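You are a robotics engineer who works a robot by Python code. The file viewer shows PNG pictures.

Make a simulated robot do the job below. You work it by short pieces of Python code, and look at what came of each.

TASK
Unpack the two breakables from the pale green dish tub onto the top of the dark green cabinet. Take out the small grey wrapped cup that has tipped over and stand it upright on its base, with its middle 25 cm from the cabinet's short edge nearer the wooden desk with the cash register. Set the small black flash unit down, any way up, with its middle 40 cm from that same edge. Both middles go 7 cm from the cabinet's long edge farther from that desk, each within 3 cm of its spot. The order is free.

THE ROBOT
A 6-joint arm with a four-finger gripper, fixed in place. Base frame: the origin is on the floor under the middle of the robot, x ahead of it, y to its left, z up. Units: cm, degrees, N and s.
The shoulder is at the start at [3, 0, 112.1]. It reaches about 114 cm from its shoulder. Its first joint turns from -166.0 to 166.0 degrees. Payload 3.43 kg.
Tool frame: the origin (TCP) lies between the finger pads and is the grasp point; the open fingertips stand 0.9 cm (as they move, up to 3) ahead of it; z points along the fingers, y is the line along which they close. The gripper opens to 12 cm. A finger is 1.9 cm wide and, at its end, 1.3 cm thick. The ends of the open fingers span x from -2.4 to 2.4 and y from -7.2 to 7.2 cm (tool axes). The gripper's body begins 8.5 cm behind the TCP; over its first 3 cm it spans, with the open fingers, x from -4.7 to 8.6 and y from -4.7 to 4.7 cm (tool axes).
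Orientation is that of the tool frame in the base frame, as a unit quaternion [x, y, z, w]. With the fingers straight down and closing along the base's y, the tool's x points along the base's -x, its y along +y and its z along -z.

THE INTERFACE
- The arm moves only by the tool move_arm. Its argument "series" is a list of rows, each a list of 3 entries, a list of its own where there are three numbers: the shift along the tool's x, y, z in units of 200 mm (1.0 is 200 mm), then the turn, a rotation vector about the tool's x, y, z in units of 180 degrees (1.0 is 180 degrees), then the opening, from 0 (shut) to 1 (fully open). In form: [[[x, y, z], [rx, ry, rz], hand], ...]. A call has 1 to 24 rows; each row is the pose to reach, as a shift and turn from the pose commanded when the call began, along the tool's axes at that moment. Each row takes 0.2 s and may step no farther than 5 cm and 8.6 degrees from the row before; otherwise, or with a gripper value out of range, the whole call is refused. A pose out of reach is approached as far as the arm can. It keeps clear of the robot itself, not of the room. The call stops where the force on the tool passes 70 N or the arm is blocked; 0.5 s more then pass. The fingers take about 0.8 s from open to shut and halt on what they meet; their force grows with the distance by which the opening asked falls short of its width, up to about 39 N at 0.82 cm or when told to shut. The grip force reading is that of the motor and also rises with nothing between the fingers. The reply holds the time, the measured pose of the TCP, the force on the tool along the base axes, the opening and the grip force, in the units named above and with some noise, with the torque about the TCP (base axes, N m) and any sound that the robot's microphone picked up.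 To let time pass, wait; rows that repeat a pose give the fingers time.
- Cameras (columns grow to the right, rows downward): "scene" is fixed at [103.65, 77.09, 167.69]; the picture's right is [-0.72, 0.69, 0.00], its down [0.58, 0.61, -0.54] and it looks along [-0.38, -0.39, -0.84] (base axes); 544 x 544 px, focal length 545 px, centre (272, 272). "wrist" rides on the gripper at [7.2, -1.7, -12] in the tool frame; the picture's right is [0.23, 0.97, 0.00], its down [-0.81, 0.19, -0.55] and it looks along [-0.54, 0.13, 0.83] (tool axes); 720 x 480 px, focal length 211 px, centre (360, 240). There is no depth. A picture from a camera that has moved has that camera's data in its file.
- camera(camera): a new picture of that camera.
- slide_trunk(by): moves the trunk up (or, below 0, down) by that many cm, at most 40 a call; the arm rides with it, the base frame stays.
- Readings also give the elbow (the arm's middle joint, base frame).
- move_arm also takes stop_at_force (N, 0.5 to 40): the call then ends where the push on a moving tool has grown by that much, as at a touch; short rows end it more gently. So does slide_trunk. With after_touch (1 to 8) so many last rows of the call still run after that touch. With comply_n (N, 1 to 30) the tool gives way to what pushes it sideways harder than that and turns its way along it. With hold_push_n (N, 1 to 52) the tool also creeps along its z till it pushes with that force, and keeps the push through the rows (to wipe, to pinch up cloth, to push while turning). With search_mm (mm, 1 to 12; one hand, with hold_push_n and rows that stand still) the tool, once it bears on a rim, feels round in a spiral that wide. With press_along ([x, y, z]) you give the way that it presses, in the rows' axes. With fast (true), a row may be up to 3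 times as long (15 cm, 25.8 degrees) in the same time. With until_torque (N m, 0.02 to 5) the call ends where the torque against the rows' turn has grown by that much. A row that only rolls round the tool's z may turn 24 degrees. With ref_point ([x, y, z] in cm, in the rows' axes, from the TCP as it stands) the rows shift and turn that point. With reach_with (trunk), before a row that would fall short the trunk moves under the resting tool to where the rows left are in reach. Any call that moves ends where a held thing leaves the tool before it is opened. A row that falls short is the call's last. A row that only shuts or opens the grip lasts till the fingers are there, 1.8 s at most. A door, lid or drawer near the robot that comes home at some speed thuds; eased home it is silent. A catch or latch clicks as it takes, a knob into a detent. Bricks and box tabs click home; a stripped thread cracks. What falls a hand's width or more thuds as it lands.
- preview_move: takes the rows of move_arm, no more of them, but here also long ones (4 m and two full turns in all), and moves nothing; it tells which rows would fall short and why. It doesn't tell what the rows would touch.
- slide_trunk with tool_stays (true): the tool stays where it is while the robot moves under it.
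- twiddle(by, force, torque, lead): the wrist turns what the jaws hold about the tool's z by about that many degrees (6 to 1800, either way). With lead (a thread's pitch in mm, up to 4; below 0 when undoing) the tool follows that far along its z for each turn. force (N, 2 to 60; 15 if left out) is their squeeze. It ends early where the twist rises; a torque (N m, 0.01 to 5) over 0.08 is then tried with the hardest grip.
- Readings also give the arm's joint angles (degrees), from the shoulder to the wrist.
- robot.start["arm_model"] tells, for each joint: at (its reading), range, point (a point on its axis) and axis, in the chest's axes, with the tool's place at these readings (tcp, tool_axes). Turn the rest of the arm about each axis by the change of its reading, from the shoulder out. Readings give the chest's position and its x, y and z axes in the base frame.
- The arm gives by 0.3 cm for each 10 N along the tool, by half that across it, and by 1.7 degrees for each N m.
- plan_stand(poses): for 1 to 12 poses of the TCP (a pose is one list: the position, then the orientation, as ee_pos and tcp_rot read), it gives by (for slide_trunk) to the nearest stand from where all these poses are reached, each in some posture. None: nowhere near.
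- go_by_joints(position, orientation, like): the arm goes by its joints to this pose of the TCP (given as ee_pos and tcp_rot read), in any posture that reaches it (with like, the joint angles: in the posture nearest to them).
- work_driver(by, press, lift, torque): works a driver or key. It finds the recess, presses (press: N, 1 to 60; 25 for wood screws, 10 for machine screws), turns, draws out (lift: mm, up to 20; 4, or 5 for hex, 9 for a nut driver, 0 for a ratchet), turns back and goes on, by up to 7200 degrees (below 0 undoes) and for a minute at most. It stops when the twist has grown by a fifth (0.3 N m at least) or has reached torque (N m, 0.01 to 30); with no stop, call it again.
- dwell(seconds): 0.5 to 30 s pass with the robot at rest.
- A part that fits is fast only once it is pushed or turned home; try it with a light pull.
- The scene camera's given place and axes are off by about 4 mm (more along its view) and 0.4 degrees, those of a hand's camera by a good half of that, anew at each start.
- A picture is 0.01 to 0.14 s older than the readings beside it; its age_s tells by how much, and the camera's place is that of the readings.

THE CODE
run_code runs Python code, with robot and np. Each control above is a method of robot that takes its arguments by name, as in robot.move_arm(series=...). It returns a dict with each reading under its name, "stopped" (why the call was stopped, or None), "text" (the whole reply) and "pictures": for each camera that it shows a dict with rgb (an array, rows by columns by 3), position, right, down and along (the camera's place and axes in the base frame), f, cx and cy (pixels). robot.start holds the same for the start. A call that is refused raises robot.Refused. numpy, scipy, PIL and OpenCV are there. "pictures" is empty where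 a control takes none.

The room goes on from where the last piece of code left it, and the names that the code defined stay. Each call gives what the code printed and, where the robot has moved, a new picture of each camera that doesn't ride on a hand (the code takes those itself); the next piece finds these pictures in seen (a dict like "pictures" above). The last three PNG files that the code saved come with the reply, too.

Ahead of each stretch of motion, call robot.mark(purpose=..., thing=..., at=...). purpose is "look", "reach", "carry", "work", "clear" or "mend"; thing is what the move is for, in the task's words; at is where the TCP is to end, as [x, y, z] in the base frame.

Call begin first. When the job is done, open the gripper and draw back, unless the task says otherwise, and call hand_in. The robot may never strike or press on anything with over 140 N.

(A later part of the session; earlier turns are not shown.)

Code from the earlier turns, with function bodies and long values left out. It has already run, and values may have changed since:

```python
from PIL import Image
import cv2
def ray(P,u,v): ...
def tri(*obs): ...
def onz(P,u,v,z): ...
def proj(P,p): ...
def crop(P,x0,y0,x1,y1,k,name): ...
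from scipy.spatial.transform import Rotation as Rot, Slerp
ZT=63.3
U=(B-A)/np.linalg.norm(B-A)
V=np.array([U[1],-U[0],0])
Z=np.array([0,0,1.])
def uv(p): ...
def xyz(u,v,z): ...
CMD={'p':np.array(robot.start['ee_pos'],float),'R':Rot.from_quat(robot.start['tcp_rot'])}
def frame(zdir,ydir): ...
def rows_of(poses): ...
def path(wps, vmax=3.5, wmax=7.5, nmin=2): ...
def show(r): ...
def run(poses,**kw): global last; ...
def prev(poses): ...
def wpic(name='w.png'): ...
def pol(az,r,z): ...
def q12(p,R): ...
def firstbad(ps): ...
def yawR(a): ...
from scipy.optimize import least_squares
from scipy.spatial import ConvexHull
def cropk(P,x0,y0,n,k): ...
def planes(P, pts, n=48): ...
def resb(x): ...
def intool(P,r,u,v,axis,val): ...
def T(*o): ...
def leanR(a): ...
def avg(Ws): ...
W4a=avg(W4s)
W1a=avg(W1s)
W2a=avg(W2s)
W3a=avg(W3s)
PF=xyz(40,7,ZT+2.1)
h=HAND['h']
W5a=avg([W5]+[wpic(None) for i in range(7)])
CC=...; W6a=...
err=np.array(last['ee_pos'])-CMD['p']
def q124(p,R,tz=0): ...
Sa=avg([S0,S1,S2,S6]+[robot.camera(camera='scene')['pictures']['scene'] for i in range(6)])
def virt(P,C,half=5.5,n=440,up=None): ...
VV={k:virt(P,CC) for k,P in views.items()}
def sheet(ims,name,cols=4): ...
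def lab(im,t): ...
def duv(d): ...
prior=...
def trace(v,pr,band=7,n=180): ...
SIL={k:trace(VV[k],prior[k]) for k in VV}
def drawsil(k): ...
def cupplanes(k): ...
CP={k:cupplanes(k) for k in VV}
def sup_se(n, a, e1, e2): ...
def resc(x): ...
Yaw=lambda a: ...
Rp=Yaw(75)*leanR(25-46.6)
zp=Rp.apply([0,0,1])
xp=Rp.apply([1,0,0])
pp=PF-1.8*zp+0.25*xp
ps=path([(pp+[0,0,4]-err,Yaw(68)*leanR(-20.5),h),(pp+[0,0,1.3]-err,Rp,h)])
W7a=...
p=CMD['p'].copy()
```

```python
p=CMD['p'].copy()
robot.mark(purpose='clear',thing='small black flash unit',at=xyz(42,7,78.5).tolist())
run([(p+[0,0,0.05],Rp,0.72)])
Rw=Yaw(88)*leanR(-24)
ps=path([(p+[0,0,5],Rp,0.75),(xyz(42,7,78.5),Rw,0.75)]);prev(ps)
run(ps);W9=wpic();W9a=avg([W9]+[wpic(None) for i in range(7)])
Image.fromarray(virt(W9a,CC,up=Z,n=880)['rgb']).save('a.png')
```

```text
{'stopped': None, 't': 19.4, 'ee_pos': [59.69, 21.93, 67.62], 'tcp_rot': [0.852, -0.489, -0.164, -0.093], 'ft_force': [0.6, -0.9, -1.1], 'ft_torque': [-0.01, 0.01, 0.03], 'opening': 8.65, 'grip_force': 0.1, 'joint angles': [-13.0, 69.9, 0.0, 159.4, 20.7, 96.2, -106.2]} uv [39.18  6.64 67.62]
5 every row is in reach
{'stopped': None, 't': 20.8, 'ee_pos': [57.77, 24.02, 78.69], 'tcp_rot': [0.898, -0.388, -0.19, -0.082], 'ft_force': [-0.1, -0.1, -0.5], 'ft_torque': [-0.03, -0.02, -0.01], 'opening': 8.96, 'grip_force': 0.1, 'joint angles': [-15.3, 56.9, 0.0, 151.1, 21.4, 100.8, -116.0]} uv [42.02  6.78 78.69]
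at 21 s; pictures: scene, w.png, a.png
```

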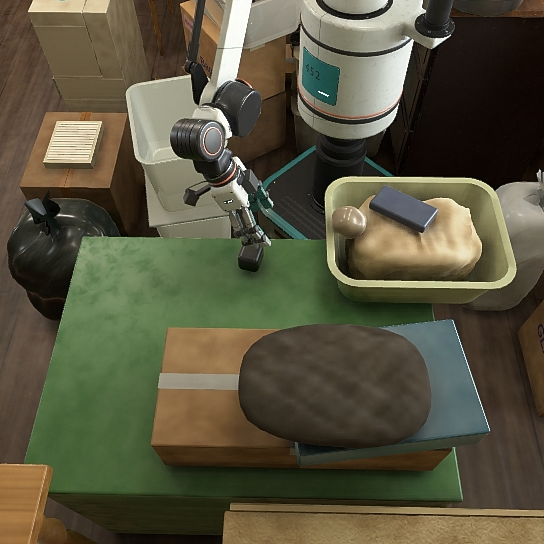

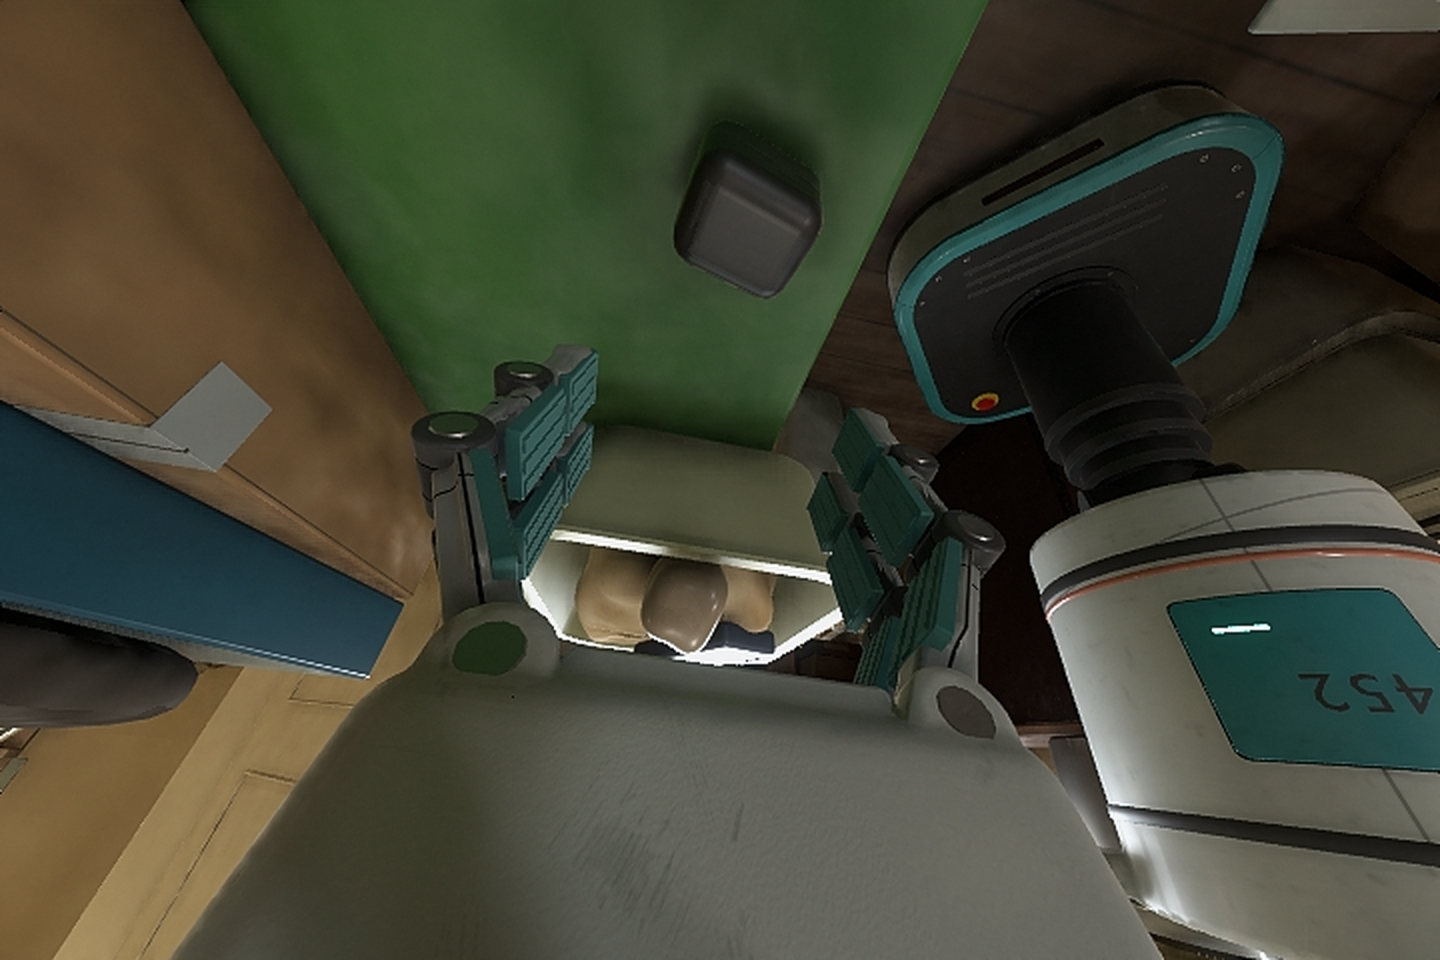

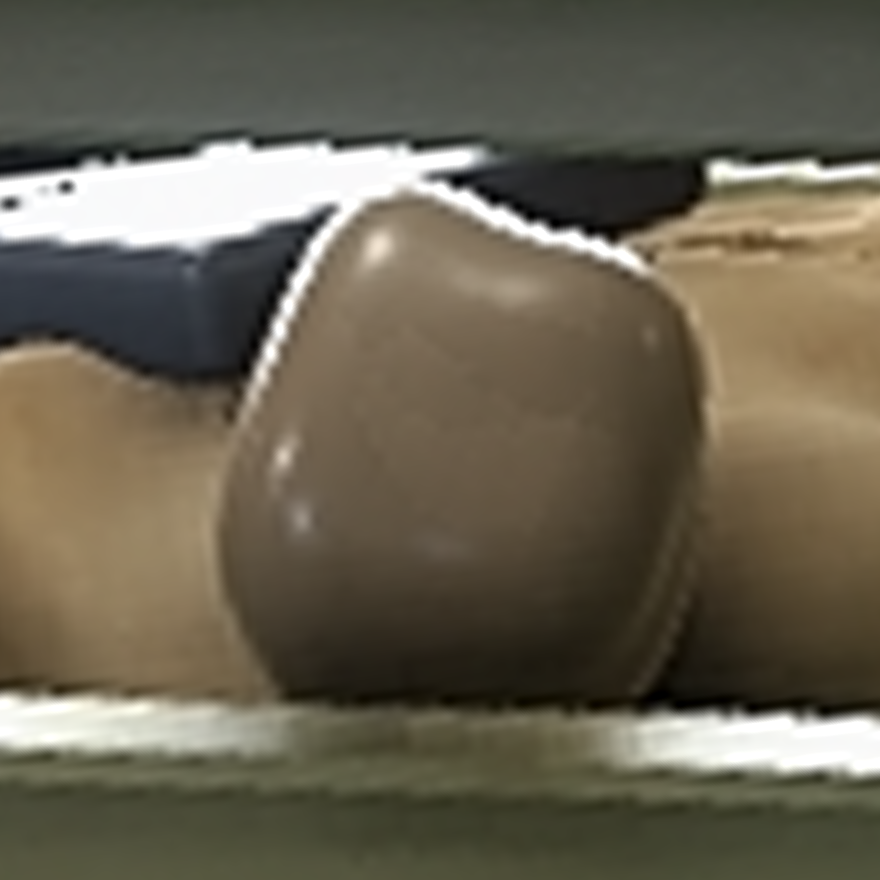

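```python
S9=seen['scene']
print('flash',T((S9,251,258),(W9a,748/2,213/2)),uv(onz(S9,251,258,65.6)))
VV['W9']=virt(W9a,CC,up=Z)
val=np.ones((440,440),bool);val[355:]=False;VV['W9']['valid']=val
prior['W9']=[(a/2,b/2) for a,b in[(400,184),(350,202),(305,265),(260,370),(225,465),(216,530),(232,610),(272,690),(450,780),(640,690),(685,620),(704,500),(708,400),(692,315),(645,266),(580,238),(510,220),(450,192)]]
SIL['W9']=trace(VV['W9'],prior['W9'],band=1.5);CP['W9']=cupplanes('W9')
def fitse(n=12):
    sols=[]
    for t in range(n):
        x0=np.r_[CC,Rot.random(random_state=t).as_rotvec(),3,3,3,3.5,3,np.zeros(3*len(CP))]
        lb=np.full(len(x0),-np.inf);lb[9:11]=2;ub=np.full(len(x0),np.inf);ub[9:11]=20
        r=least_squares(resc,x0,bounds=(lb,ub));sols.append((r.cost,r.x))
    sols.sort(key=lambda s:s[0]);lastc=None
    for cst,x in sols:
        if lastc is not None and abs(cst-lastc)<0.005: continue
        lastc=cst;R=Rot.from_rotvec(x[3:6]).as_matrix();print(round(cst,2),uv(x[:3]),x[6:11],[duv(R[:,i]) for i in range(3)])
    return sols
sols=fitse();print(sols[0][1][11:].reshape(-1,3))
im=cropk(W9a,320,45,120,8);Image.fromarray((255*(im/255.)**0.6).astype(np.uint8)).save('b.png')
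ims=[]
for k in('W1','W5','W6','W9'):
    P={'W1':W1a,'W5':W5a,'W6':W6a,'W9':W9a}[k];im=virt(P,CC,half=4.8,n=700,up=U*0.6+Z*0.8)['rgb'].astype(float)
    ims.append(lab(np.clip((im-50)*2.4,0,255).astype(np.uint8),k))
sheet(ims,'a.png',2)
```

```text
flash (array([40.56,  6.89, 65.19]), [0.19, 0.19]) [40.72  7.01 65.6 ]
3.13 [60.98  6.23 77.22] [2.65 3.27 2.8  4.75 2.75] [array([-0.27,  0.95, -0.17]), array([0.58, 0.3 , 0.76]), array([-0.77, -0.1 ,  0.63])]
3.53 [60.98  6.25 77.29] [3.13 2.99 2.66 3.19 4.21] [array([0.55, 0.29, 0.78]), array([-0.79, -0.12,  0.6 ]), array([-0.27,  0.95, -0.16])]
3.55 [60.99  6.24 77.23] [2.99 2.61 3.31 3.09 3.91] [array([-0.78, -0.1 ,  0.62]), array([ 0.24, -0.96,  0.16]), array([-0.58, -0.27, -0.77])]
4.95 [61.01  6.24 77.31] [3.57 2.99 2.74 3.16 2.  ] [array([0.89, 0.28, 0.35]), array([ 0.39, -0.1 , -0.92]), array([ 0.22, -0.96,  0.2 ])]
[[-0.25  0.39  1.01]
 [-0.02 -0.26  0.03]
 [-0.04  0.07  0.02]
 [ 0.08  0.05 -0.15]
 [ 0.07 -0.01 -0.18]
 [ 0.1   0.01 -0.18]
 [-0.04  0.11  0.16]
 [-0.07 -0.01  0.1 ]
 [-0.04 -0.01  0.05]]
at 21 s; pictures: b.png, a.png
```

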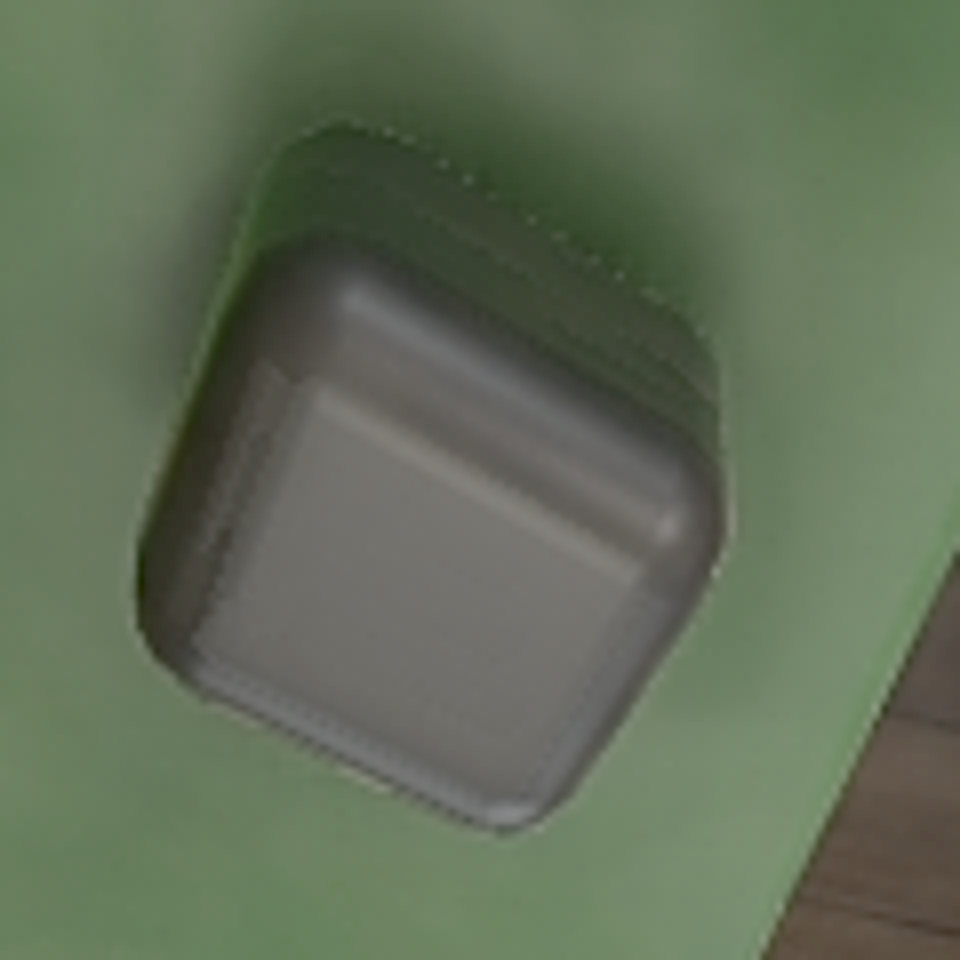

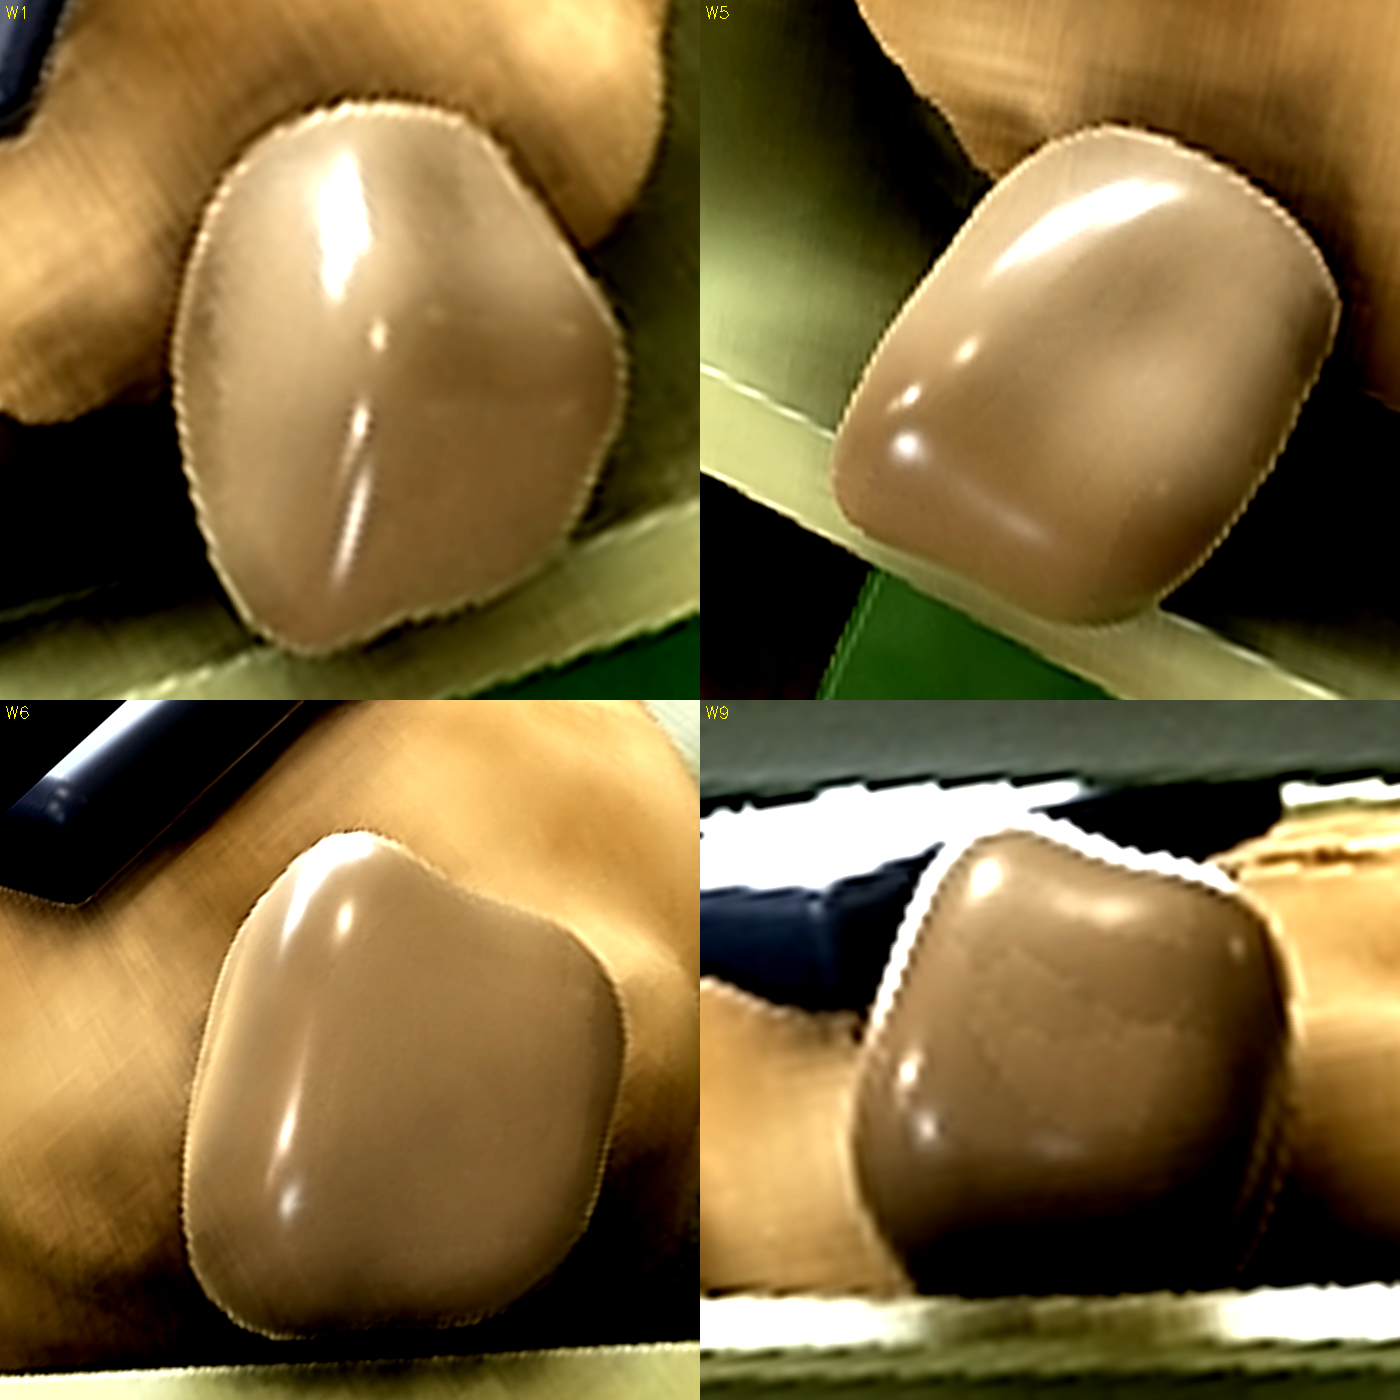

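```python
def fib(n):
    i=np.arange(n)+0.5;z=1-2*i/n;ph=np.pi*(1+5**.5)*i;return np.stack([np.sqrt(1-z*z)*np.cos(ph),np.sqrt(1-z*z)*np.sin(ph),z],1)
xs=sols[0][1];C0=xs[:3].copy();Rse=Rot.from_rotvec(xs[3:6]).as_matrix()
def rse(D):
    q=np.abs(D@Rse/xs[6:9])+1e-9;return ((q[...,0]**xs[10]+q[...,1]**xs[10])**(xs[9]/xs[10])+q[...,2]**xs[9])**(-1/xs[9])
KN=fib(220)
def basis(D): return np.exp((D@KN.T-1)/0.26**2)
def recon(keys,it=8):
    w=np.zeros(len(KN));off=np.zeros((len(keys),3))
    for _ in range(it):
        Am=[];bm=[]
        for i,k in enumerate(keys):
            pts,ok=SIL[k];P=VV[k];o=P['position']-off[i]-C0
            D=np.array([ray(P,*p)[1] for p in pts[ok][::2]]);t0=-(D@o);X=o+D[:,None]*(t0[:,None]+np.linspace(-3,3,41))[...,None]
            rr=np.linalg.norm(X,axis=-1);Dn=X/rr[...,None];Bs=basis(Dn);g=rr-rse(Dn)-Bs@w
            wt=np.exp(-(g-g.min(1,keepdims=True))/0.02);wt/=wt.sum(1,keepdims=True)
            J=np.zeros((len(D),len(KN)+3*len(keys)));J[:,:len(KN)]=(Bs*wt[...,None]).sum(1)
            n=X[:,20]/rr[:,20,None];J[:,len(KN)+3*i:len(KN)+3*i+3]=n
            s=0.12 if k in('S','W0') else 0.05
            Am.append(J/s);bm.append(g.min(1)/s)
        pr=np.r_[np.full(len(KN),1/0.12),np.concatenate([np.full(3,1/(0.4 if k=='S' else 0.05)) for k in keys])]
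        Am.append(np.diag(pr));bm.append(-pr*np.r_[w,off.ravel()])
        dx=np.linalg.lstsq(np.vstack(Am),np.concatenate(bm),rcond=None)[0]*0.7
        w+=dx[:len(KN)];off+=dx[len(KN):].reshape(-1,3)
    print('rms',[round(float(np.sqrt(np.mean(b**2))),2) for b in bm],off.round(2).tolist())
    return w
wc=recon(list(VV))
DD=fib(5000);TRI=ConvexHull(DD).simplices
MESH=DD*(rse(DD)+basis(DD)@wc)[:,None]
ax_a,ax_b,ax_c=[Rse[:,i]*s for i,s in zip(range(3),[np.sign(Rse[:,0]@V),np.sign(Rse[2,1]),np.sign(Rse[2,2])])]
def render(M,viewdir,up,n=400,half=5):
    viewdir=viewdir/np.linalg.norm(viewdir);rt=np.cross(up,viewdir);rt/=np.linalg.norm(rt);u2=np.cross(viewdir,rt)
    Q=np.stack([M@rt,-M@u2,M@viewdir],1);im=np.full((n,n,3),30,np.uint8);t=Q[TRI];N=np.cross(t[:,1]-t[:,0],t[:,2]-t[:,0]);N/=np.linalg.norm(N,axis=1)[:,None];N*=np.sign((N*t.mean(1)).sum(1))[:,None]
    for i in np.argsort(t[:,:,2].mean(1)):
        if N[i,2]>-0.05:
            s=max(0,N[i]@np.array([-.4,-.5,.77]))*200+45;cv2.fillConvexPoly(im,(t[i,:,:2]*n/2/half+n/2).round().astype(np.int32),(s,s,s*.9))
    return im
sheet([lab(render(MESH,d,up),nm) for nm,d,up in[('+a',ax_a,ax_c),('-a',-ax_a,ax_c),('+b',ax_b,ax_c),('-b',-ax_b,ax_c),('+c',ax_c,ax_b),('-c',-ax_c,ax_b),('top',Z,V),('-v',-V,Z)]],'a.png')
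sheet([np.clip((virt(P,C0,half=4.8,n=700,up=ax_c)['rgb'].astype(float)-20)*2,0,255).astype(np.uint8) for P in (W2a,W3a,W4a,Sa)],'b.png',2)
```

```text
rms [0.43, 0.28, 0.33, 0.37, 0.32, 0.38, 0.28, 0.32, 0.43, 0.62] [[-0.37, 0.17, 0.52], [-0.06, -0.2, -0.03], [0.03, -0.02, 0.04], [0.03, 0.07, -0.01], [0.03, -0.02, -0.01], [-0.01, 0.03, 0.0], [-0.01, 0.1, -0.0], [0.07, 0.01, 0.01], [-0.07, 0.07, 0.06]]
at 21 s; pictures: a.png, b.png
```

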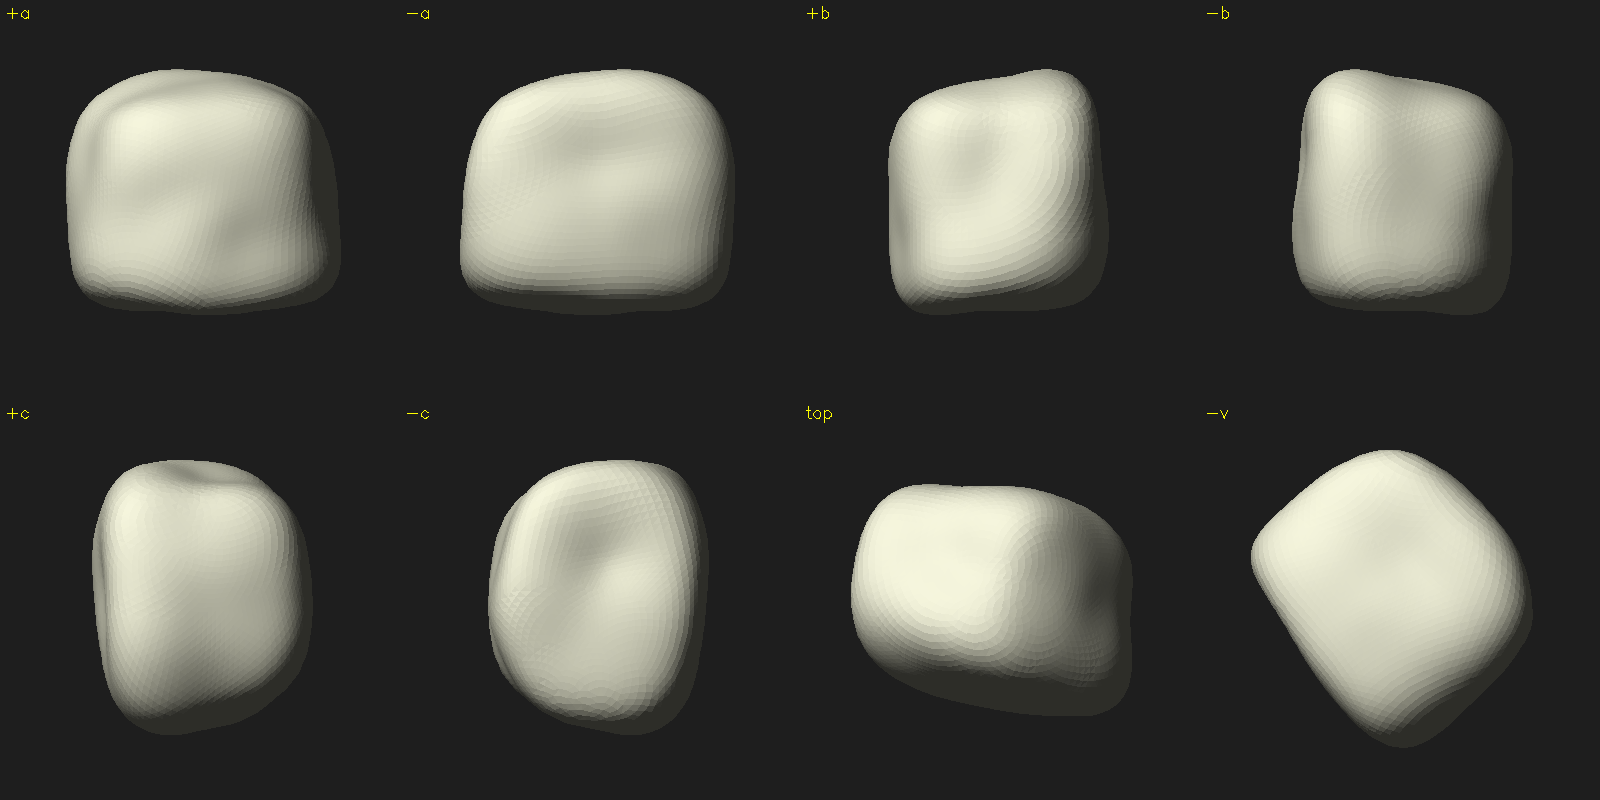

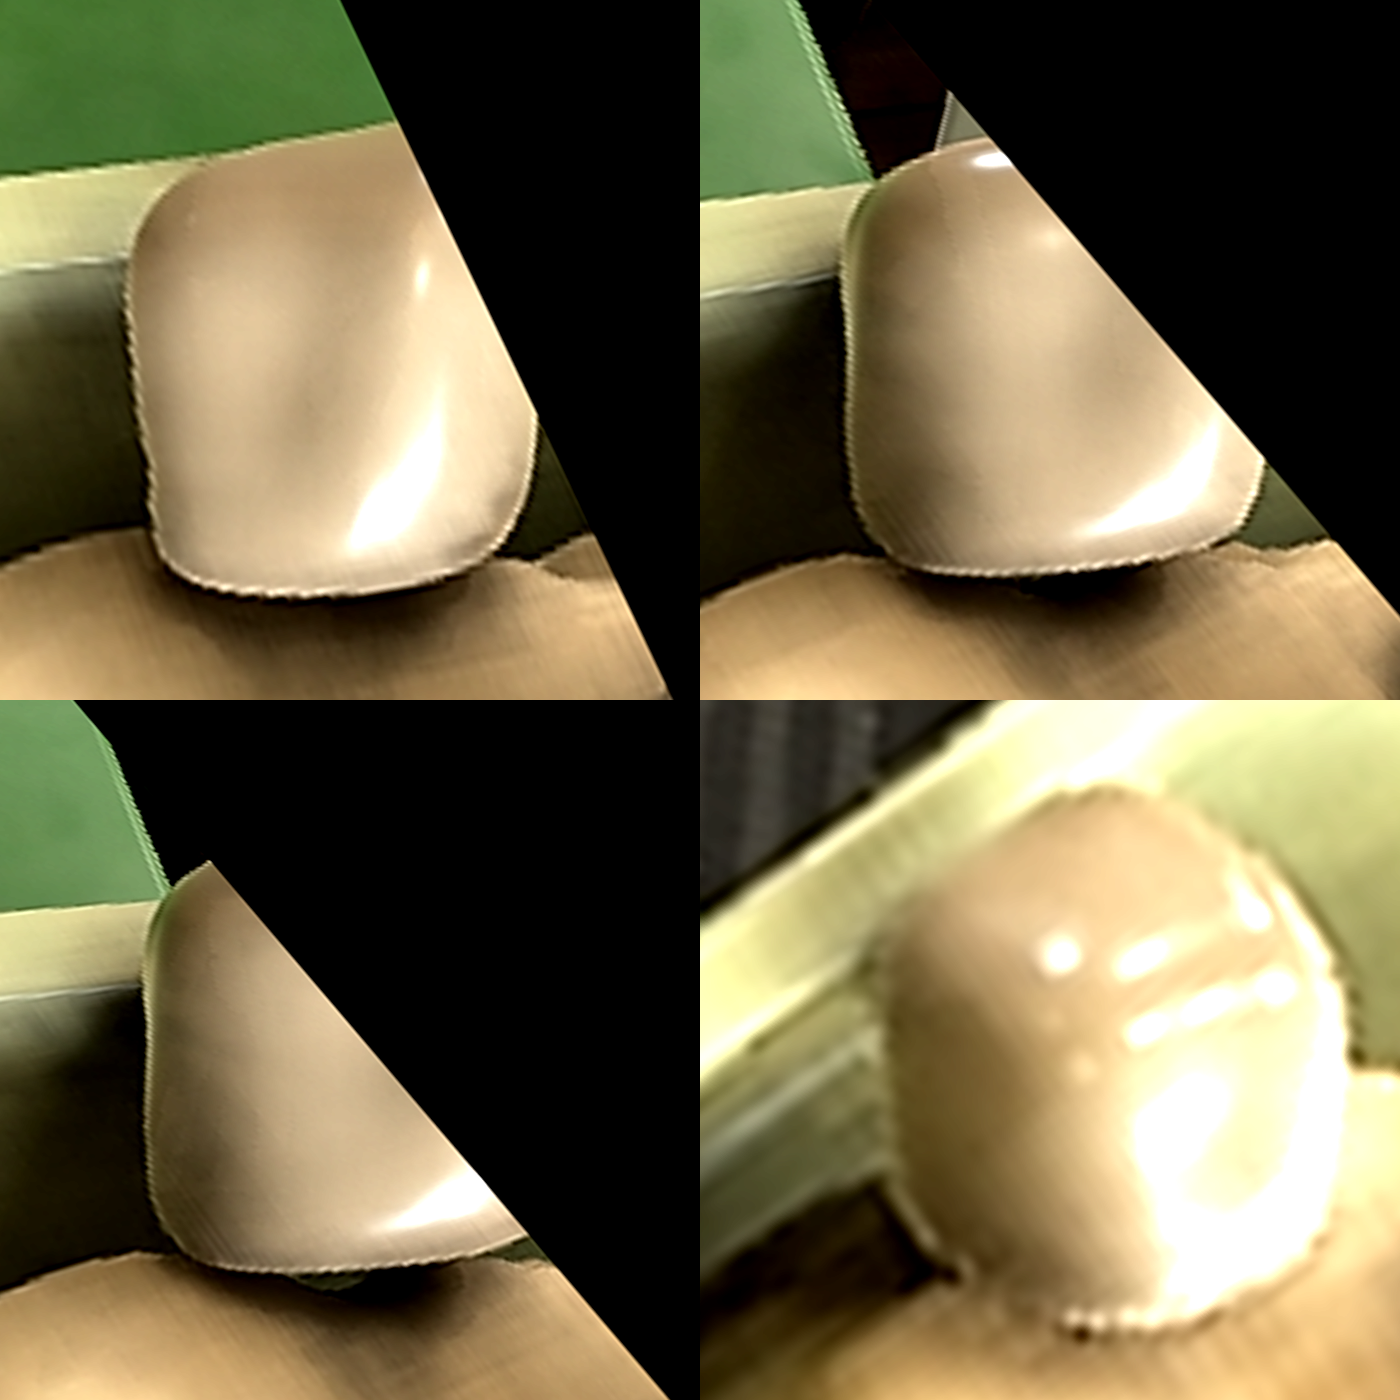

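```python
def dxyz(d): return d[0]*U+d[1]*V+d[2]*Z
for z in (75.4,75.7,76):
    print(z,'inner',[uv(onz(P,a,b,z))[:2] for P,a,b in[(W5a,570/2,60/2),(W5a,546/2,300/2),(W1a,712/2,290/2),(W1a,682/2,430/2),(W3a,391/2,170/2),(W6a,1100/2,300/2),(W6a,960/2,452/2)]])
    print(z,'outer',[uv(onz(P,a,b,z))[:2] for P,a,b in[(W5a,534/2,60/2),(W5a,514/2,300/2),(W1a,689/2,290/2),(W1a,661/2,430/2),(W3a,352/2,170/2)]])
Mc=MESH+C0
vol=ConvexHull(Mc);tt=Mc[TRI]-C0;vv=np.abs(np.linalg.det(tt));CM=C0+(tt.sum(1)/4*vv[:,None]).sum(0)/vv.sum();print('CM',uv(CM),'top',Mc[:,2].max())
rim=np.array([xyz(u,v,75.8) for u in np.arange(56.7,58.45,0.2) for v in np.arange(-2,15,0.25)])
def boxd(q,lo,hi): return np.linalg.norm(np.maximum(0,np.maximum(lo-q,q-hi)),axis=1).min()
def gr(al,yd,d,sx,op=7.4):
    y=-dxyz(np.array(yd));y/=np.linalg.norm(y);z=np.sin(np.radians(al))*U-np.cos(np.radians(al))*Z;z-=y*(y@z);R=frame(z,y)
    tcp=CM+R.apply([sx,0,d-2.8]);q=R.inv().apply(rim-tcp);q[:,1]=np.abs(q[:,1])
    cl=min(boxd(q,np.array([-2.4,2.7,-8]),np.array([2.4,4.1,2.8])),boxd(q,np.array([-2.4,op/2,-8]),np.array([2.4,op/2+1.4,2.6])),boxd(q,np.array([-2.7,op/2,-8]),np.array([2.7,op/2+2.2,0.8])))
    m=R.inv().apply(Mc-tcp);ws=[]
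    for lo,hi in((-2.4,-.5),(.5,2.4)):
        s=m[(m[:,0]>lo)&(m[:,0]<hi)&(m[:,2]<2.7)];ws+=[s[s[:,1].argmin()],s[s[:,1].argmax()]]
    return R,tcp,cl,np.array(ws)
for yd in([-.27,.95,-.17],[-.2,.97,-.12],[-.15,.985,-.08]):
  for al in(10,20,30,45):
    for d,sx in((0.3,0),(0.6,-0.5),(1.0,-1.0)):
        R,tcp,cl,ws=gr(al,yd,d,sx);print(yd,al,d,sx,'clear',round(cl,2),ws.round(1).tolist())
```

```text
75.4 inner [array([58.24,  0.86]), array([58.15, 11.36]), array([58.01,  2.04]), array([57.89, 11.75]), array([57.91, 10.31]), array([58.74,  2.91]), array([58.15, 10.05])]
75.4 outer [array([56.67,  1.27]), array([56.51, 11.74]), array([56.65,  2.35]), array([56.4 , 12.09]), array([56.42, 10.71])]
75.7 inner [array([58.34,  0.98]), array([58.24, 11.36]), array([58.  ,  1.99]), array([57.89, 11.59]), array([58.11, 10.41]), array([58.48,  2.86]), array([57.9 ,  9.87])]
75.7 outer [array([56.78,  1.39]), array([56.63, 11.74]), array([56.66,  2.3 ]), array([56.41, 11.93]), array([56.64, 10.81])]
76 inner [array([58.43,  1.11]), array([58.34, 11.36]), array([58.  ,  1.94]), array([57.88, 11.44]), array([58.3 , 10.52]), array([58.22,  2.82]), array([57.65,  9.68])]
76 outer [array([56.89,  1.51]), array([56.74, 11.73]), array([56.67,  2.25]), array([56.42, 11.78]), array([56.86, 10.91])]
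CM [61.    6.2  77.32] top 80.97702152101763
[-0.27, 0.95, -0.17] 10 0.3 0 clear 0.15 [[-0.6, -2.8, 2.6], [-1.2, 2.7, 2.5], [0.7, -2.8, 2.0], [0.6, 2.4, 2.6]]
[-0.27, 0.95, -0.17] 10 0.6 -0.5 clear 0.0 [[-0.6, -2.7, 2.6], [-0.7, 2.7, 2.2], [1.2, -2.8, 1.7], [0.5, 2.6, 2.5]]
[-0.27, 0.95, -0.17] 10 1.0 -1.0 clear 0.12 [[-0.6, -2.6, 2.6], [-0.5, 2.6, 1.8], [1.7, -2.8, 1.3], [0.5, 2.6, 1.9]]
[-0.27, 0.95, -0.17] 20 0.3 0 clear 0.0 [[-0.5, -2.8, 2.3], [-1.1, 2.7, 2.6], [0.6, -2.8, 1.9], [0.6, 2.5, 2.6]]
[-0.27, 0.95, -0.17] 20 0.6 -0.5 clear 0.0 [[-0.5, -2.7, 2.5], [-0.7, 2.7, 2.4], [1.1, -2.8, 1.6], [0.6, 2.6, 2.7]]
[-0.27, 0.95, -0.17] 20 1.0 -1.0 clear 0.16 [[-0.6, -2.6, 2.7], [-0.5, 2.6, 2.3], [1.6, -2.8, 1.2], [0.5, 2.6, 2.3]]
[-0.27, 0.95, -0.17] 30 0.3 0 clear 0.0 [[-0.5, -2.8, 2.2], [-1.3, 2.6, 2.7], [0.5, -2.8, 1.8], [0.5, 2.5, 2.7]]
[-0.27, 0.95, -0.17] 30 0.6 -0.5 clear 0.0 [[-0.5, -2.7, 2.2], [-0.7, 2.7, 2.6], [1.0, -2.8, 1.5], [0.5, 2.6, 2.6]]
[-0.27, 0.95, -0.17] 30 1.0 -1.0 clear 0.17 [[-0.5, -2.5, 1.0], [-0.6, 2.6, 2.2], [1.5, -2.8, 1.1], [0.6, 2.6, 2.4]]
[-0.27, 0.95, -0.17] 45 0.3 0 clear 0.0 [[-0.6, -2.8, 2.2], [-1.2, 2.6, 2.7], [0.6, -2.8, 1.7], [0.6, 2.5, 2.7]]
[-0.27, 0.95, -0.17] 45 0.6 -0.5 clear 0.0 [[-0.6, -2.7, 1.6], [-0.6, 2.6, 2.6], [0.8, -2.8, 1.4], [0.5, 2.6, 2.6]]
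[-0.27, 0.95, -0.17] 45 1.0 -1.0 clear 0.1 [[-0.5, -2.6, 1.3], [-0.5, 2.6, 2.2], [1.3, -2.8, 1.0], [0.5, 2.6, 2.6]]
[-0.2, 0.97, -0.12] 10 0.3 0 clear 0.34 [[-0.5, -2.8, 2.4], [-1.0, 2.6, 2.6], [0.5, -2.8, 1.9], [0.6, 2.5, 2.6]]
[-0.2, 0.97, -0.12] 10 0.6 -0.5 clear 0.2 [[-0.5, -2.7, 2.4], [-0.5, 2.6, 2.5], [0.5, -2.8, 2.1], [0.6, 2.6, 2.7]]
[-0.2, 0.97, -0.12] 10 1.0 -1.0 clear 0.46 [[-0.6, -2.7, 2.6], [-0.5, 2.5, 1.9], [0.7, -2.8, 2.2], [0.6, 2.6, 2.4]]
[-0.2, 0.97, -0.12] 20 0.3 0 clear 0.0 [[-0.5, -2.8, 2.5], [-0.9, 2.6, 2.6], [0.5, -2.8, 1.9], [0.8, 2.5, 2.7]]
[-0.2, 0.97, -0.12] 20 0.6 -0.5 clear 0.05 [[-0.5, -2.7, 2.7], [-0.6, 2.6, 2.6], [0.5, -2.8, 2.5], [0.7, 2.6, 2.6]]
[-0.2, 0.97, -0.12] 20 1.0 -1.0 clear 0.53 [[-0.6, -2.6, 2.6], [-0.6, 2.5, 2.1], [0.8, -2.8, 2.2], [0.7, 2.6, 2.5]]
[-0.2, 0.97, -0.12] 30 0.3 0 clear 0.0 [[-0.5, -2.8, 2.6], [-0.8, 2.6, 2.7], [0.6, -2.8, 2.0], [0.9, 2.5, 2.7]]
[-0.2, 0.97, -0.12] 30 0.6 -0.5 clear 0.07 [[-0.5, -2.7, 1.7], [-0.5, 2.6, 2.6], [0.5, -2.8, 2.6], [0.5, 2.6, 2.7]]
[-0.2, 0.97, -0.12] 30 1.0 -1.0 clear 0.55 [[-0.5, -2.6, 1.4], [-0.5, 2.5, 2.3], [0.9, -2.8, 2.2], [0.9, 2.6, 2.5]]
[-0.2, 0.97, -0.12] 45 0.3 0 clear 0.0 [[-0.5, -2.8, 2.0], [-0.9, 2.5, 2.7], [0.5, -2.8, 1.8], [0.7, 2.5, 2.6]]
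[-0.2, 0.97, -0.12] 45 0.6 -0.5 clear 0.03 [[-0.5, -2.7, 1.3], [-0.6, 2.6, 2.7], [0.6, -2.8, 2.6], [0.8, 2.6, 2.7]]
[-0.2, 0.97, -0.12] 45 1.0 -1.0 clear 0.36 [[-0.5, -2.6, 0.9], [-0.5, 2.5, 2.5], [1.0, -2.8, 2.2], [1.0, 2.6, 2.5]]
[-0.15, 0.985, -0.08] 10 0.3 0 clear 0.49 [[-0.5, -2.8, 2.2], [-0.6, 2.5, 2.7], [0.5, -2.8, 1.9], [1.8, 2.5, 2.6]]
[-0.15, 0.985, -0.08] 10 0.6 -0.5 clear 0.44 [[-0.5, -2.7, 2.4], [-0.6, 2.5, 2.5], [0.5, -2.8, 2.2], [0.8, 2.6, 2.7]]
[-0.15, 0.985, -0.08] 10 1.0 -1.0 clear 0.72 [[-0.6, -2.7, 2.7], [-0.5, 2.5, 1.9], [0.9, -2.8, 2.0], [1.7, 2.6, 2.6]]
[-0.15, 0.985, -0.08] 20 0.3 0 clear 0.11 [[-0.5, -2.8, 2.2], [-0.6, 2.5, 2.7], [0.5, -2.8, 2.0], [1.1, 2.6, 2.7]]
[-0.15, 0.985, -0.08] 20 0.6 -0.5 clear 0.34 [[-0.5, -2.7, 1.4], [-0.6, 2.5, 2.6], [0.5, -2.8, 2.2], [1.5, 2.6, 2.7]]
[-0.15, 0.985, -0.08] 20 1.0 -1.0 clear 0.82 [[-0.7, -2.7, 2.6], [-0.5, 2.5, 2.4], [0.9, -2.8, 2.0], [1.8, 2.6, 2.5]]
[-0.15, 0.985, -0.08] 30 0.3 0 clear 0.0 [[-0.5, -2.8, 2.0], [-0.5, 2.5, 2.7], [0.5, -2.8, 1.6], [1.2, 2.6, 2.7]]
[-0.15, 0.985, -0.08] 30 0.6 -0.5 clear 0.37 [[-0.5, -2.8, 1.9], [-0.5, 2.5, 2.6], [0.6, -2.8, 2.7], [1.3, 2.6, 2.7]]
[-0.15, 0.985, -0.08] 30 1.0 -1.0 clear 0.85 [[-0.6, -2.6, 2.6], [-0.5, 2.5, 2.4], [1.0, -2.8, 2.0], [1.9, 2.6, 2.3]]
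[-0.15, 0.985, -0.08] 45 0.3 0 clear 0.0 [[-0.5, -2.8, 1.6], [-0.5, 2.5, 2.6], [0.6, -2.8, 1.8], [1.2, 2.6, 2.7]]
[-0.15, 0.985, -0.08] 45 0.6 -0.5 clear 0.3 [[-0.5, -2.8, 1.2], [-0.5, 2.5, 2.6], [0.5, -2.8, 2.4], [1.5, 2.6, 2.5]]
[-0.15, 0.985, -0.08] 45 1.0 -1.0 clear 0.58 [[-0.6, -2.7, 1.6], [-0.6, 2.4, 2.6], [1.0, -2.8, 2.0], [2.0, 2.6, 2.1]]
at 21 s; pictures: none, as the robot has not moved
```

```python
print('slab corner',T((W1a,838/2,330/2),(W5a,726/2,105/2)))
Rg,tg,cl,ws=gr(27,[-.18,.98,-.10],1.0,-1.0);zt=Rg.apply([0,0,1]);xt=Rg.apply([1,0,0]);yt=Rg.apply([0,1,0]);print(cl,uv(tg))
err=np.array(last['ee_pos'])-CMD['p'];print(err)
ps=path([(xyz(49,7,83.5),Slerp([0,1],Rot.concatenate([CMD['R'],Rg]))(0.5),0.7),(tg-4.5*zt-err,Rg,0.66)]);prev(ps+[(tg-err,Rg,0.66)])
if firstbad(ps+[(tg-err,Rg,0.66)]) is None:
    robot.mark(purpose='reach',thing='small grey wrapped cup',at=tg.tolist())
    run(ps);W10=wpic();W10a=avg([W10]+[wpic(None) for i in range(7)]);r10=last
    v=virt(W10a,CC,up=Z,n=880);im=v['rgb'].copy();q=proj(v,Mc);hh=ConvexHull(q);cv2.polylines(im,[q[hh.vertices].astype(np.int32)],True,(255,0,0),1)
    Image.fromarray(im).save('a.png')
```

```text
slab corner (array([65.56,  1.97, 78.21]), [0.13, 0.13])
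0.6836335720329039 [61.05  6.42 79.37]
[-0.17 -0.15  0.19]
8 every row is in reach
{'stopped': None, 't': 22.7, 'ee_pos': [45.51, 35.8, 83.2], 'tcp_rot': [0.857, -0.46, -0.226, -0.061], 'ft_force': [-0.5, -0.1, -0.6], 'ft_torque': [0.01, 0.02, 0.0], 'opening': 8.07, 'grip_force': 0.0, 'joint angles': [-29.1, 48.1, 0.0, 154.6, 26.1, 97.7, -92.8]} uv [59.02  6.57 83.2 ]
at 23 s; pictures: scene, w.png, a.png
```

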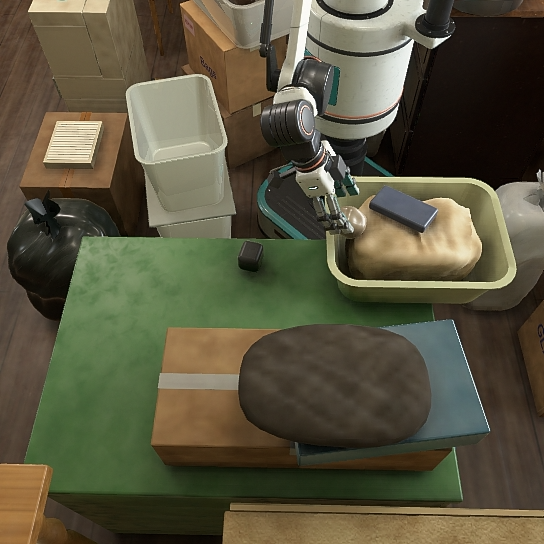

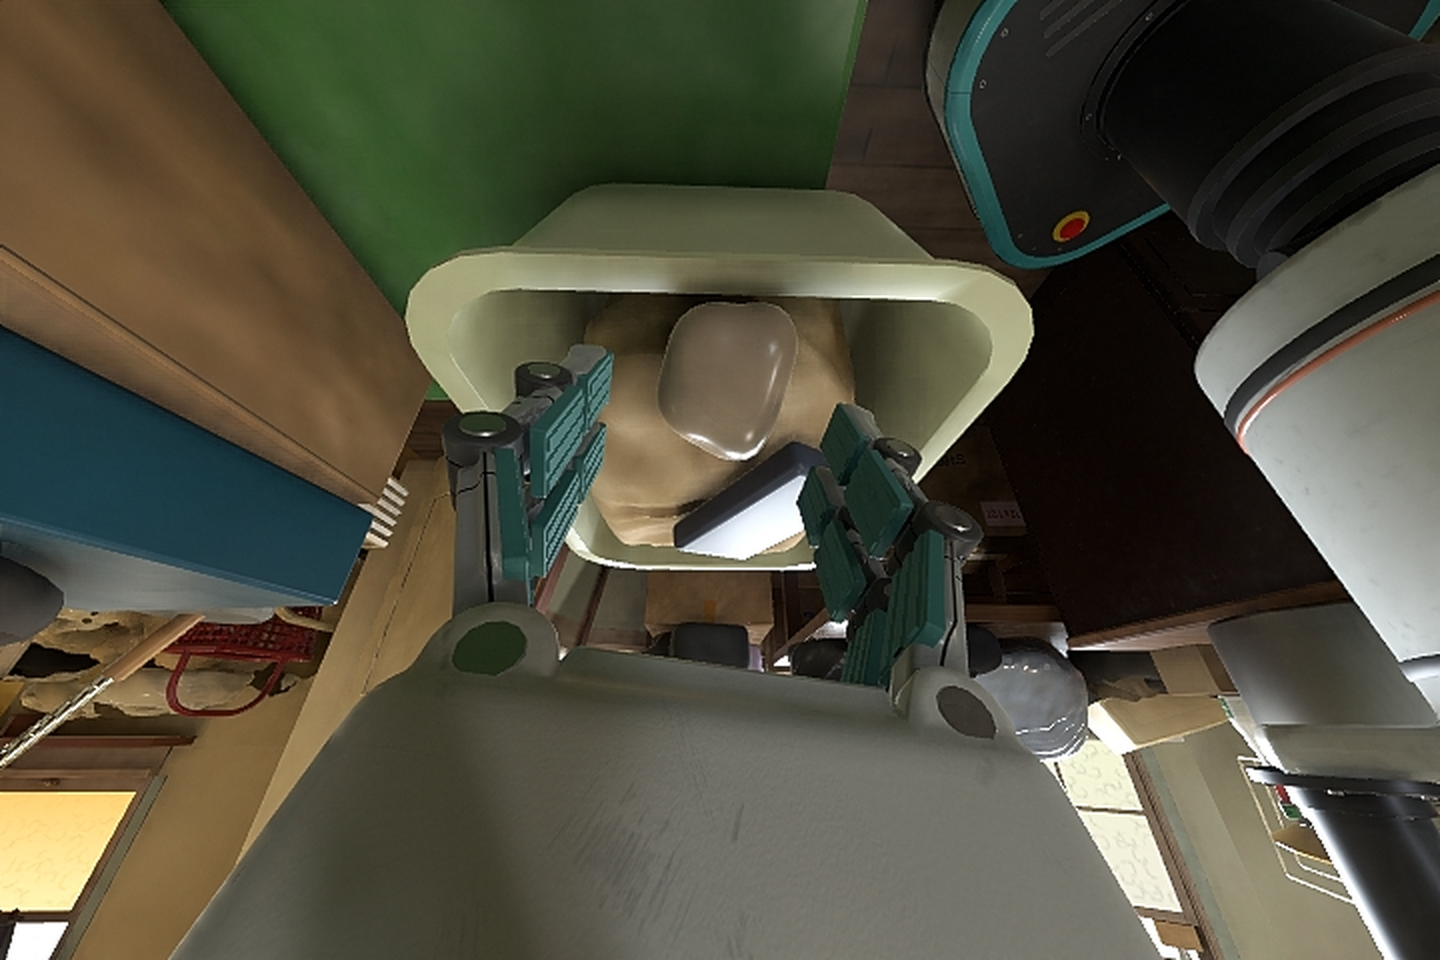

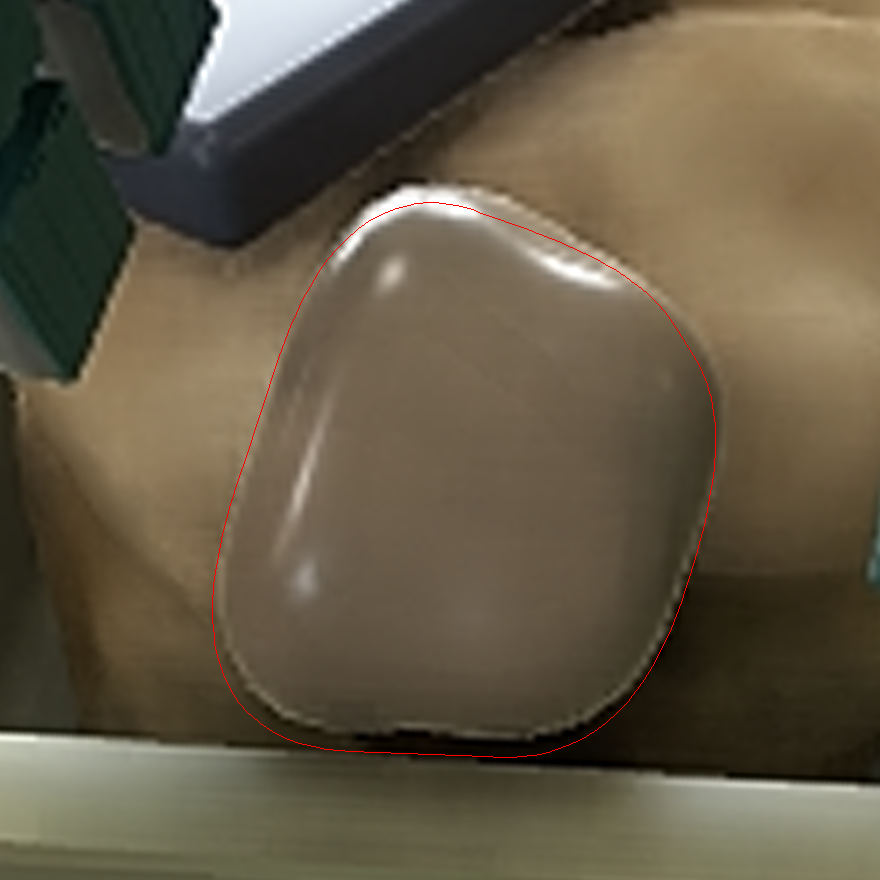

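```python
Rm=Rot.from_quat(last['tcp_rot']);pm=np.array(last['ee_pos'])
tl=lambda p:Rm.inv().apply(np.array(p)-pm)
sc,e=tri((W1a,838/2,330/2),(W5a,726/2,105/2),(v,208,150));print(uv(sc),e,tl(sc))
sb,e=tri((W5a,726/2,128/2),(v,228,243),(W6a,1332/2,362/2));print(uv(sb),e,tl(sb))
print('CM',tl(CM))
for z in(75.5,75.8):
    print([ (uv(onz(W10a,a/2,b/2,z)),tl(onz(W10a,a/2,b/2,z))) for a,b in[(600,292),(650,293),(830,297)]])
print(intool(W10a,last,613/2,353/2,1,-4.03),intool(W10a,last,840/2,404/2,1,4.03),intool(W10a,last,603/2,465/2,1,-4.03),intool(W10a,last,797/2,503/2,1,4.03))
```

```text
[65.52  2.12 79.12] [0.42, 0.22, 0.27] [-2.93  5.11  6.64]
[65.83  2.4  77.5 ] [0.03, 0.16, 0.16] [-2.54  4.72  8.21]
CM [0.95 0.11 6.14]
[(array([58.31, 11.41, 75.5 ]), array([ 3.01, -5.66,  6.49])), (array([58.31,  9.39, 75.5 ]), array([ 3.44, -3.68,  6.51])), (array([58.32,  2.01, 75.5 ]), array([4.97, 3.54, 6.58]))]
[(array([58.09, 11.32, 75.8 ]), array([ 3.1 , -5.58,  6.12])), (array([58.09,  9.33, 75.8 ]), array([ 3.51, -3.64,  6.14])), (array([58.09,  2.1 , 75.8 ]), array([5.02, 3.44, 6.21]))]
[ 2.41 -4.03  1.48] [2.17 4.03 2.26] [-2.01 -4.03  1.63] [-2.54  4.03  2.38]
at 23 s; pictures: none, as the robot has not moved
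```

```python
pgc=CMD['p']+4.55*zt+0.2*xt+0.15*yt
ps=path([(CMD['p']+2*zt+0.2*xt+0.15*yt,Rg,0.59),(pgc,Rg,0.59)],vmax=1.5);prev(ps)
r=run(ps,stop_at_force=4)
W11=wpic('a.png');W11a=avg([W11]+[wpic(None) for i in range(5)]);r11=last
if not r['stopped']:
    r=run([(pgc,Rg,6.0/12),(pgc,Rg,5.0/12),(pgc,Rg,5.0/12)])
W12=wpic();r12=last
```

```text
5 every row is in reach
{'stopped': None, 't': 25.0, 'ee_pos': [43.93, 37.01, 79.17], 'tcp_rot': [0.857, -0.458, -0.228, -0.062], 'ft_force': [0.0, -0.2, -0.2], 'ft_torque': [-0.01, 0.01, -0.04], 'opening': 6.95, 'grip_force': 0.1, 'joint angles': [-30.8, 53.3, 0.0, 159.6, 26.4, 96.9, -91.2]} uv [60.99  6.32 79.17]
{'stopped': None, 't': 25.9, 'ee_pos': [43.97, 37.04, 79.16], 'tcp_rot': [0.857, -0.458, -0.227, -0.063], 'ft_force': [-0.1, 0.6, -0.3], 'ft_torque': [0.03, -0.02, -0.01], 'opening': 6.05, 'grip_force': 33.9, 'joint angles': [-30.8, 53.3, 0.0, 159.6, 26.4, 96.8, -91.3]} uv [60.98  6.37 79.16]
at 26 s; pictures: scene, a.png, w.png
```

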